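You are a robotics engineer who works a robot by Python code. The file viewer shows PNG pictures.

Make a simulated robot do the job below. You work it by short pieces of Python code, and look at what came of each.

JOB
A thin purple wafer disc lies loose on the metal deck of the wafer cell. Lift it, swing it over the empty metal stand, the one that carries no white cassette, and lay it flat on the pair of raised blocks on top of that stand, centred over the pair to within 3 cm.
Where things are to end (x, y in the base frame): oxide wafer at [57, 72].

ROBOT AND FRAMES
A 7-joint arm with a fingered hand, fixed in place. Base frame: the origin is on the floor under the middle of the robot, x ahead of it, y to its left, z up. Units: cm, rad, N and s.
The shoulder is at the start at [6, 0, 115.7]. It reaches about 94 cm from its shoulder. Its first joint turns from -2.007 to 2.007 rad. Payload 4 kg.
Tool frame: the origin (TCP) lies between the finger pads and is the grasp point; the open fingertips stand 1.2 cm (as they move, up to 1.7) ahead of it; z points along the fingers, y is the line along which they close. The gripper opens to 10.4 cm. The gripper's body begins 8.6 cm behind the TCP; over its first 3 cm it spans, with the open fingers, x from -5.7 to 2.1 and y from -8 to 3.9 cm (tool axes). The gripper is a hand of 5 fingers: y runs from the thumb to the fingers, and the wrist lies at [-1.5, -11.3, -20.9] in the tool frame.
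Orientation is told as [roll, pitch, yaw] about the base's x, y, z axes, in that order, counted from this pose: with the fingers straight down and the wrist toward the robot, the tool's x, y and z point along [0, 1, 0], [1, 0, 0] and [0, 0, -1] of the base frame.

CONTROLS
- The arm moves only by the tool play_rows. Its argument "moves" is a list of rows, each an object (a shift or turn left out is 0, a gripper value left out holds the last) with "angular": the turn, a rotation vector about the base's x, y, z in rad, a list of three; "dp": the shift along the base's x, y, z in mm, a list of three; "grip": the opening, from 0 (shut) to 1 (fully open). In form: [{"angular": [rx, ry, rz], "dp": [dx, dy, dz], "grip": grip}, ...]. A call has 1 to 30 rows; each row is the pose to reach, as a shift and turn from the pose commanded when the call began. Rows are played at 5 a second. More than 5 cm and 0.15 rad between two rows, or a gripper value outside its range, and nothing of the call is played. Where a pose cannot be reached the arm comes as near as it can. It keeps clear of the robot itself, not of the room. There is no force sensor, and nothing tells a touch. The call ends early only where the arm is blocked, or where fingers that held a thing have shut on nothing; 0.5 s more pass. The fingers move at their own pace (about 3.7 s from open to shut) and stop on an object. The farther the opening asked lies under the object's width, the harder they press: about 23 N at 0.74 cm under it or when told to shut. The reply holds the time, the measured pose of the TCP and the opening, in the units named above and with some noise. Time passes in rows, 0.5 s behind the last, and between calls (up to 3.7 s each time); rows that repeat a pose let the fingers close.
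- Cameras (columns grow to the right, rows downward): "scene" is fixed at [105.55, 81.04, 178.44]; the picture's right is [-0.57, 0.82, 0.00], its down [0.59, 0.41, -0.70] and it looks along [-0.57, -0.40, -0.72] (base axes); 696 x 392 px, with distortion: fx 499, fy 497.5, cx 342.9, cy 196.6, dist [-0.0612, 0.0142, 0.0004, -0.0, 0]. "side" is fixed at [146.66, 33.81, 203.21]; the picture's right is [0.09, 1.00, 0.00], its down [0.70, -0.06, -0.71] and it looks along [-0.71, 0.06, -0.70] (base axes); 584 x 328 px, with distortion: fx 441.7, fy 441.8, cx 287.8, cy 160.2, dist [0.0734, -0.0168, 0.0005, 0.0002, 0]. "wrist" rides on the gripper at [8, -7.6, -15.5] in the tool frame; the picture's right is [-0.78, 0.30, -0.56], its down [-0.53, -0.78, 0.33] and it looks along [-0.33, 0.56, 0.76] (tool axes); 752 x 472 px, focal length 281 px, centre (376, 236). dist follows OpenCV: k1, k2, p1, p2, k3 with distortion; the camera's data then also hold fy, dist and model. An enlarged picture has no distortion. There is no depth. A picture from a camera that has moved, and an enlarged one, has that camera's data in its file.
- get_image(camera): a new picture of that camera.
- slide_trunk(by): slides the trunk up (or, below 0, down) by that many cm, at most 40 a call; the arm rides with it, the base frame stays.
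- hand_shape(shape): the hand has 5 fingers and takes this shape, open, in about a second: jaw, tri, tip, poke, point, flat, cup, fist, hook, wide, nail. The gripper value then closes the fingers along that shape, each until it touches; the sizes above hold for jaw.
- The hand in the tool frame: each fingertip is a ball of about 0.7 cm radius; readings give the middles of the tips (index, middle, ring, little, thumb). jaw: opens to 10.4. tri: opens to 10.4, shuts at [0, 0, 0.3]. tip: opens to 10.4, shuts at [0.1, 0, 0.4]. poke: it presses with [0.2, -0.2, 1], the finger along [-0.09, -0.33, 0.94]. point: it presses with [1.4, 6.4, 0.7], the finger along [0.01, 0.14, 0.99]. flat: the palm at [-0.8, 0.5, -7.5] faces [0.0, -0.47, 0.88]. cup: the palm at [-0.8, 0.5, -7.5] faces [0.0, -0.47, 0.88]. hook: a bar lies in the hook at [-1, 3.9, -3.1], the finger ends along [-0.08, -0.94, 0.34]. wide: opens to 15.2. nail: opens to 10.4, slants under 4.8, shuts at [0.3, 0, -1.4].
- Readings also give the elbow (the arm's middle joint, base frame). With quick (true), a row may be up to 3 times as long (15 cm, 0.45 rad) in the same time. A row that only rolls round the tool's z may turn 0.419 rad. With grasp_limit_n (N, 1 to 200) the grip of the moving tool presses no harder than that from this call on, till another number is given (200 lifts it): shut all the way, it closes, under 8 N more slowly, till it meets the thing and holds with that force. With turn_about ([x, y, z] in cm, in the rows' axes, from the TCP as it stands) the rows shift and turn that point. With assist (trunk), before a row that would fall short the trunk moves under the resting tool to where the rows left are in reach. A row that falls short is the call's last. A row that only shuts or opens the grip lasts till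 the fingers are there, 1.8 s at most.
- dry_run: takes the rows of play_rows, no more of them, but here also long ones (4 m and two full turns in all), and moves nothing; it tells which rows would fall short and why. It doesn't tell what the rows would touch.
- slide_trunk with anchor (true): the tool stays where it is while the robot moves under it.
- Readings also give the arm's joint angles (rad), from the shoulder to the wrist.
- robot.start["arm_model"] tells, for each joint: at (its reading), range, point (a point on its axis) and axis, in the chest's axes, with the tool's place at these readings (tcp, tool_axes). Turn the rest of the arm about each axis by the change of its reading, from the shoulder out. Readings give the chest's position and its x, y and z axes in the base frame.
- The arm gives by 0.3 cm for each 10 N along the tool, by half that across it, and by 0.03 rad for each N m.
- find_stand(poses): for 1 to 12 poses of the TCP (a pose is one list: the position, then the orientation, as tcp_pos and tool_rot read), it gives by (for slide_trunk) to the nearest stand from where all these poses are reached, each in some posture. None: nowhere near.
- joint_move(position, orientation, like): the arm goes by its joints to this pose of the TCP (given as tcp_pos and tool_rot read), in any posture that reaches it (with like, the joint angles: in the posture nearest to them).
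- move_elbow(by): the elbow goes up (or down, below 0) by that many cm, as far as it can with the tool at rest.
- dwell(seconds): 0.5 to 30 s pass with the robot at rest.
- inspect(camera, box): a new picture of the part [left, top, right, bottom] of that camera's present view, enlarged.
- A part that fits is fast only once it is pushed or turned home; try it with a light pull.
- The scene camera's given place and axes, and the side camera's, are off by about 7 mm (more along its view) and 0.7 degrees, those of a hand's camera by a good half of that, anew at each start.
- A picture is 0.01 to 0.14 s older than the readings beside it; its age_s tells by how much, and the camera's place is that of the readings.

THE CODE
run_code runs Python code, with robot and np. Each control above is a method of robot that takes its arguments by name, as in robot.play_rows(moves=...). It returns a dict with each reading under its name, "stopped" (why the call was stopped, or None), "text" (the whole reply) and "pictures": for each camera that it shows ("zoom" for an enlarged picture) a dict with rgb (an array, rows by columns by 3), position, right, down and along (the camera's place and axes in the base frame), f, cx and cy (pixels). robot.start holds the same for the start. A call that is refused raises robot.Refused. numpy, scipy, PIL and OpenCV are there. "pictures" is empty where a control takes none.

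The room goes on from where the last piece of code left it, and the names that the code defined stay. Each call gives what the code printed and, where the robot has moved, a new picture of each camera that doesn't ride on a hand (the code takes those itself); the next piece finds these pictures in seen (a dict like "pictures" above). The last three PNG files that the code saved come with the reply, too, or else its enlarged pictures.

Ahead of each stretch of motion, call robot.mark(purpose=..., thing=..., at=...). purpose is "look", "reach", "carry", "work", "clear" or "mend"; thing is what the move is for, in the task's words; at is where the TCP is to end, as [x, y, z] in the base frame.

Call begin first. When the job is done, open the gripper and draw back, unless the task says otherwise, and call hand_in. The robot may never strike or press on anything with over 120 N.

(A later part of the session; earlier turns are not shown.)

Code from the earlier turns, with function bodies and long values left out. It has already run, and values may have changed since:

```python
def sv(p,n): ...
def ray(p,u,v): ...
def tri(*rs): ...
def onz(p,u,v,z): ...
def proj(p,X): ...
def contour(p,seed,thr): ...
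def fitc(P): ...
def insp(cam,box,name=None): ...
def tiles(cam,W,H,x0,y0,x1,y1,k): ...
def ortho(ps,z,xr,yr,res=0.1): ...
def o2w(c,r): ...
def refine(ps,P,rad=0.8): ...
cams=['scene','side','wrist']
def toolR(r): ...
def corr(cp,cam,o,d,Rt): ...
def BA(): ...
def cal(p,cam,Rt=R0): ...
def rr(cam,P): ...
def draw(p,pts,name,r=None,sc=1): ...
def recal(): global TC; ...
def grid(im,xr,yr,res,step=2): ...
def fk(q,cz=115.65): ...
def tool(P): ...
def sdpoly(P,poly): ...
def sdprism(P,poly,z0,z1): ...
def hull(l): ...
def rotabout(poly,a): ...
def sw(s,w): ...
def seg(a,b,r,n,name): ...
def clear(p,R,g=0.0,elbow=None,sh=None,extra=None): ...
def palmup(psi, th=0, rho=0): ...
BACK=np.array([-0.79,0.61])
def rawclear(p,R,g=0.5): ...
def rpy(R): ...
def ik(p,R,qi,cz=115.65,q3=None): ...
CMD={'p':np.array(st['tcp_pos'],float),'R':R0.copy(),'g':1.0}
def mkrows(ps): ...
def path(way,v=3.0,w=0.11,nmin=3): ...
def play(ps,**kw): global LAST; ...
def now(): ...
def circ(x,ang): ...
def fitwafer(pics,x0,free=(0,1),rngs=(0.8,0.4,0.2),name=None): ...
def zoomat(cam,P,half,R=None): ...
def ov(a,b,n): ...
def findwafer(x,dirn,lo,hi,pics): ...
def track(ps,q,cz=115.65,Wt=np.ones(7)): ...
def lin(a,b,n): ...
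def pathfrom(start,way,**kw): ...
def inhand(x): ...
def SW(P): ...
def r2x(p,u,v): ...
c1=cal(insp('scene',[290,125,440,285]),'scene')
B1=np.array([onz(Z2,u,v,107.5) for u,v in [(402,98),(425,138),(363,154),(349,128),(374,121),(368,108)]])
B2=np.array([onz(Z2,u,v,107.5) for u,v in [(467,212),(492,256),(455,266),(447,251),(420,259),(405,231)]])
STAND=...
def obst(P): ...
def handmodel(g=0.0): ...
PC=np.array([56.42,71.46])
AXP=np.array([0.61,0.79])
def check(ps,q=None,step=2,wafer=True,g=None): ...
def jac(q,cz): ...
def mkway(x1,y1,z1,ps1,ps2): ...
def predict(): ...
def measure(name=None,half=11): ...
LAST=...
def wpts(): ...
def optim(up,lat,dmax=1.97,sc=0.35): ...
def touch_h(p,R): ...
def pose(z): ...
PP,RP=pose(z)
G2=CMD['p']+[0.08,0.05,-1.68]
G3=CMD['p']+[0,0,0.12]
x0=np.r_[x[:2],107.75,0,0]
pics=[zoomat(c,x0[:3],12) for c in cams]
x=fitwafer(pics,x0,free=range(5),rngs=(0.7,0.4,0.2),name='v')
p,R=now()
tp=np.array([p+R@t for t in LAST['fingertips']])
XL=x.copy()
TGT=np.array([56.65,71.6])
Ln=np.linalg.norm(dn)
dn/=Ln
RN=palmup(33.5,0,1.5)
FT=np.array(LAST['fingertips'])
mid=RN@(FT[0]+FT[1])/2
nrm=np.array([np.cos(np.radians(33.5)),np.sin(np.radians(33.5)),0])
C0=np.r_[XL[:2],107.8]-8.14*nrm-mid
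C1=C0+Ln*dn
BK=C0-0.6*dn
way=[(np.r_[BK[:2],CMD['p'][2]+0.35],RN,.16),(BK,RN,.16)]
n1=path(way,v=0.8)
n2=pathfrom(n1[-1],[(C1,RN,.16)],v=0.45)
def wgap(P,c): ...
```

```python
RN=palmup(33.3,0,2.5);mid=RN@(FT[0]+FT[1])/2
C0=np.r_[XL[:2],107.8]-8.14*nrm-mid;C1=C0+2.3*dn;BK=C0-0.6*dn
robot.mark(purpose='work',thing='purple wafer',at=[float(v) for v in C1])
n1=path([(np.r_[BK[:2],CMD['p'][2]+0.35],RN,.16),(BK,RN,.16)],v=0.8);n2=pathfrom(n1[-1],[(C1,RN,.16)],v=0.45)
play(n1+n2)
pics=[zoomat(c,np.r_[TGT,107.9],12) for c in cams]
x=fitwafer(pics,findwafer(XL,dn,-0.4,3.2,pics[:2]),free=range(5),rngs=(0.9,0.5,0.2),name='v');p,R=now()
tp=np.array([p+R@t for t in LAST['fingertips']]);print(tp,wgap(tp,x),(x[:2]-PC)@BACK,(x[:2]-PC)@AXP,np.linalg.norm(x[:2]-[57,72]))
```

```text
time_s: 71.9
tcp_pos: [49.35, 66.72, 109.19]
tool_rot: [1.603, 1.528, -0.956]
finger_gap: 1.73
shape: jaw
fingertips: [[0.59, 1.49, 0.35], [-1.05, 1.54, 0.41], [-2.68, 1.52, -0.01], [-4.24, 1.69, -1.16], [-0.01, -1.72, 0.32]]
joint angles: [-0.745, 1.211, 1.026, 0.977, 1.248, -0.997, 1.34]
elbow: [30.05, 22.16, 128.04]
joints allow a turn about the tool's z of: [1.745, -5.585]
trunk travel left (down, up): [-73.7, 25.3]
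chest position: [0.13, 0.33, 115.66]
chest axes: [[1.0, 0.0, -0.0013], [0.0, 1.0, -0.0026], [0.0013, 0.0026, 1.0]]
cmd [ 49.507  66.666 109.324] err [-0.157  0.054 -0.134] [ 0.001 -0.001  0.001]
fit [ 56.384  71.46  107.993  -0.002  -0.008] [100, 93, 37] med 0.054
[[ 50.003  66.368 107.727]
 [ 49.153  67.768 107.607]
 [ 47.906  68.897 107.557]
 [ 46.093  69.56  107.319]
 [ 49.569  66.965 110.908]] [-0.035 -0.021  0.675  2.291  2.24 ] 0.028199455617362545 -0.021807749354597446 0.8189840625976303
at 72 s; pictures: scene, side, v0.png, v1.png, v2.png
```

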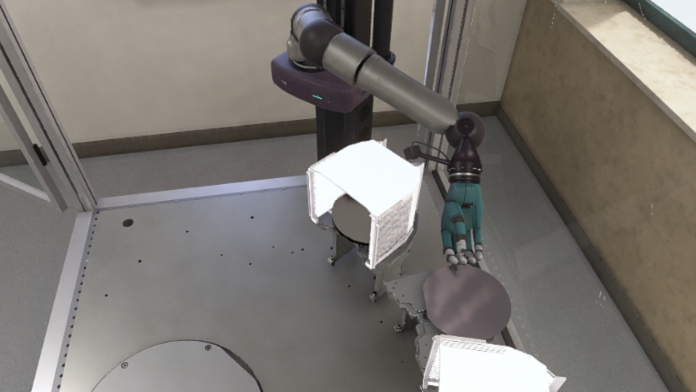

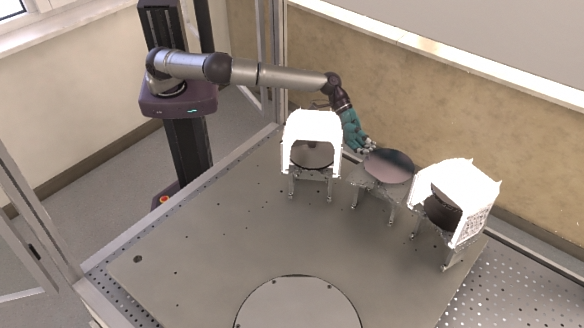

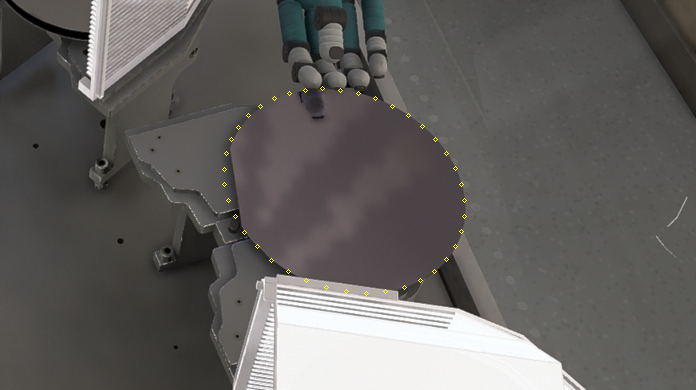

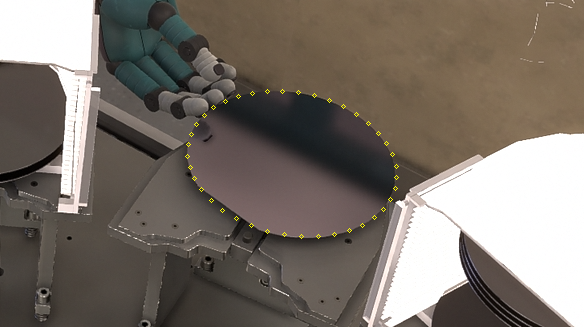

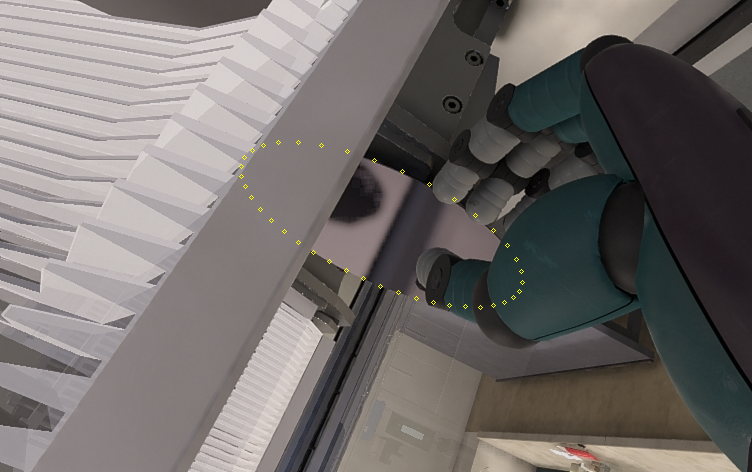

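```python
XF=x.copy();P0=CMD['p'].copy()
END=np.array([46.5,55,135.])
way=[(P0+[-1.6,-1.3,0.1],RN,.16),(P0+[-2.5,-2.4,6],RN,.25),(P0+[-2.6,-3.4,15],RN,.6),(P0+[-2.8,-5.2,22],RN,.9),(END,RN,1.0)]
rs=path(way,v=2.2);Q=check(rs,step=1,wafer=False)
mins=[]
for (pp,RR,g),q in zip(rs,Q):
    pts=fk(q)[2];cl=clear(pp,RR,g*10.4,pts[3],pts[1]);mins.append(min(v[0] for k,v in cl.items() if k!='stand'))
dr=robot.dry_run(moves=mkrows(rs))['text'];print(dr,min(mins))
assert min(mins)>1.2 and dr.startswith('every row')
robot.mark(purpose='clear',thing='purple wafer',at=[float(v) for v in END])
play(rs)
pics=[zoomat(c,XF[:3],12) for c in cams[:2]]
x=fitwafer(pics,XF,free=range(5),rngs=(0.7,0.4,0.2));print('from pair centre',np.linalg.norm(x[:2]-PC),'from given',np.linalg.norm(x[:2]-[57,72]),'tilt deg',np.degrees(np.hypot(x[3],x[4])))
for i,pc in enumerate(pics): draw(pc,list(B1)+list(B2),f'v{i}.png')
ov(c1,insp('scene',[290,125,440,285]),'v2.png')
```

```text
0 [ 49.2  66.4 109.3] [-0.75  1.22  1.02  0.96  1.25 -1.    1.33] [(0.77, 'stand', 'fing'), (1.67, 'cas1', 'cam'), (2.14, 'glass', 'wrist')]
1 [ 48.4  65.8 109.4] [-0.74  1.2   1.02  1.02  1.24 -1.01  1.37] [(1.7, 'stand', 'fing'), (2.01, 'glass', 'wrist'), (2.37, 'cas1', 'cam')]
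2 [ 47.5  64.9 110.3] [-0.72  1.16  1.03  1.08  1.25 -1.03  1.39] [(1.98, 'glass', 'wrist'), (2.48, 'st1', 'palm'), (3.1, 'cas1', 'cam')]
3 [ 47.2  64.6 112.4] [-0.71  1.13  1.05  1.09  1.27 -1.05  1.37] [(2.0, 'glass', 'wrist'), (3.13, 'st1', 'palm'), (3.34, 'cas1', 'cam')]
4 [ 47.   64.4 114.6] [-0.7   1.1   1.07  1.09  1.3  -1.07  1.34] [(2.06, 'glass', 'wrist'), (3.49, 'cas1', 'cam'), (4.41, 'st1', 'fing')]
5 [ 47.   64.1 116.7] [-0.7   1.07  1.09  1.08  1.33 -1.08  1.3 ] [(2.21, 'glass', 'wrist'), (3.64, 'cas1', 'palm'), (5.99, 'st1', 'fing')]
6 [ 47.   63.9 118.8] [-0.69  1.04  1.11  1.06  1.36 -1.1   1.26] [(2.35, 'glass', 'wrist'), (3.49, 'cas1', 'palm'), (7.59, 'st1', 'fing')]
7 [ 46.9  63.7 121. ] [-0.69  1.02  1.13  1.04  1.39 -1.12  1.22] [(2.48, 'glass', 'wrist'), (3.35, 'cas1', 'palm'), (8.73, 'postL', 'fore')]
8 [ 46.9  63.4 123.1] [-0.69  1.    1.15  1.02  1.42 -1.14  1.18] [(2.63, 'glass', 'wrist'), (3.19, 'cas1', 'palm'), (8.59, 'postL', 'fore')]
9 [ 46.9  63.1 125.2] [-0.69  0.97  1.17  1.    1.44 -1.16  1.14] [(2.84, 'glass', 'wrist'), (3.09, 'cas1', 'palm'), (8.43, 'postL', 'fore')]
10 [ 46.8  62.7 127.4] [-0.69  0.95  1.18  0.97  1.46 -1.19  1.1 ] [(3.07, 'glass', 'wrist'), (3.47, 'cas1', 'fing'), (8.26, 'postL', 'fore')]
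11 [ 46.8  62.2 129.4] [-0.69  0.93  1.2   0.95  1.49 -1.21  1.06] [(3.38, 'glass', 'wrist'), (3.85, 'cas1', 'fing'), (8.09, 'postL', 'fore')]
12 [ 46.7  61.4 131.4] [-0.67  0.9   1.22  0.94  1.51 -1.23  1.03] [(3.91, 'glass', 'wrist'), (4.32, 'cas1', 'fing'), (7.98, 'postL', 'fore')]
13 [ 46.6  59.9 132.9] [-0.63  0.86  1.24  0.98  1.54 -1.24  1.02] [(4.76, 'cas1', 'fing'), (4.92, 'glass', 'wrist'), (8.1, 'postL', 'fore')]
14 [ 46.6  58.1 134. ] [-0.57  0.82  1.27  1.04  1.56 -1.24  1.03] [(5.26, 'cas1', 'fing'), (6.2, 'glass', 'wrist'), (8.11, 'postL', 'fore')]
15 [ 46.5  56.4 134.6] [-0.51  0.78  1.3   1.1   1.59 -1.24  1.03] [(5.76, 'cas1', 'fing'), (7.35, 'glass', 'wrist'), (8.21, 'postL', 'fore')]
16 [ 46.5  55.3 134.9] [-0.47  0.76  1.31  1.13  1.6  -1.23  1.04] [(5.95, 'cas1', 'fing'), (8.06, 'glass', 'wrist'), (8.29, 'postL', 'fore')]
17 [ 46.5  55.  135. ] [-0.46  0.76  1.32  1.14  1.6  -1.23  1.04] [(6.03, 'cas1', 'fing'), (8.26, 'postL', 'fore'), (8.3, 'glass', 'wrist')]
max step [0.061 0.042 0.028 0.06  0.029 0.022 0.041]
every row is in reach
fingertips at the last pose, as now bent (base frame): [[47.1, 54.6, 133.6], [46.2, 55.9, 133.6], [44.9, 57.1, 133.4], [43.1, 57.7, 133.2], [46.6, 55.2, 136.8]] 1.67
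time_s: 76.0
tcp_pos: [46.33, 54.97, 135.15]
tool_rot: [1.603, 1.53, -0.957]
finger_gap: 9.64
shape: jaw
fingertips: [[0.5, 5.94, 0.35], [-1.1, 6.02, 0.43], [-2.77, 6.05, -0.04], [-4.26, 5.7, -1.92], [0.04, -5.91, 0.19]]
joint angles: [-0.44, 0.75, 1.346, 1.161, 1.597, -1.241, 1.045]
elbow: [27.26, 10.13, 141.18]
joints allow a turn about the tool's z of: [2.443, -4.887]
trunk travel left (down, up): [-73.7, 25.3]
chest position: [0.1, 0.18, 115.68]
chest axes: [[1.0, 0.0, -0.0012], [0.0, 1.0, -0.002], [0.0012, 0.002, 1.0]]
cmd [ 46.5  55.  135. ] err [-0.17 -0.03  0.15] [0.003 0.    0.   ]
fit [ 56.173  71.466 107.679  -0.      0.001] [100, 89] med 0.027
from pair centre 0.24692385520741517 from given 0.984450985147965 tilt deg 0.07205780249357827
at 78 s; pictures: scene, side, v0.png, v1.png, v2.png
```

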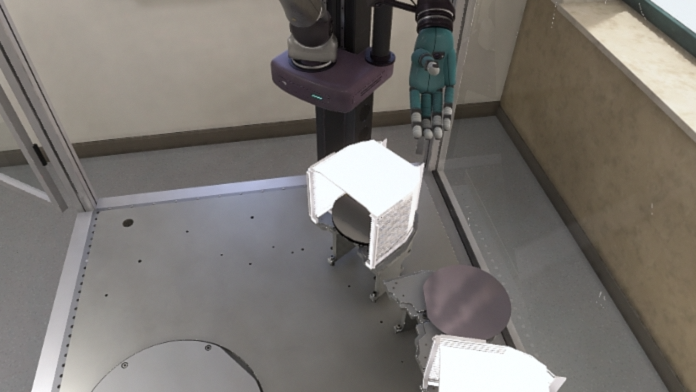

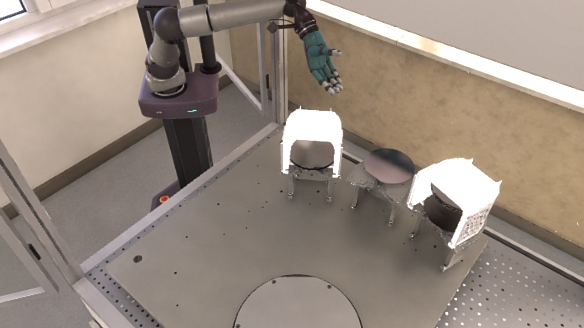

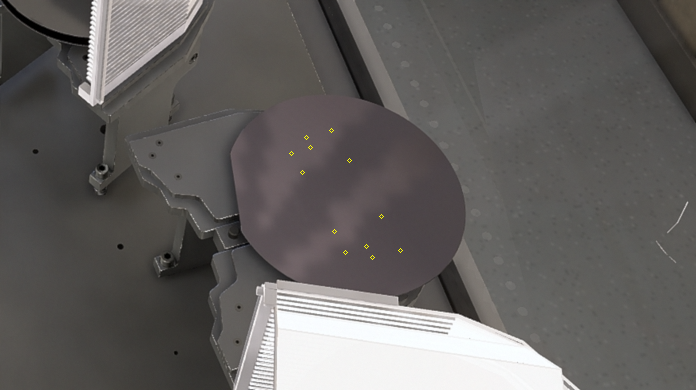

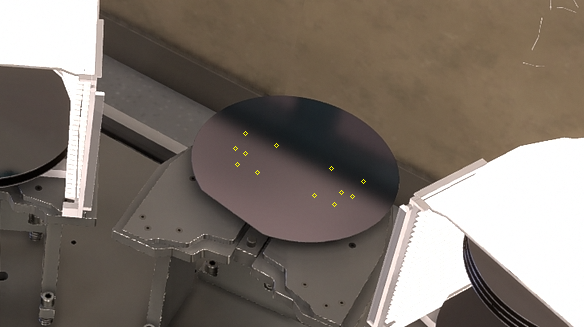

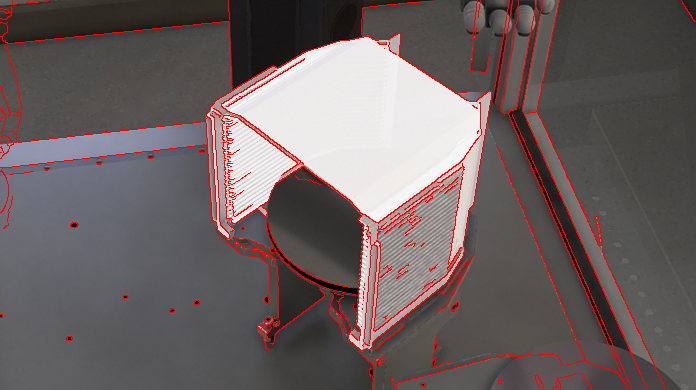

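Request:
hand_in()

```text
Handed in.
```

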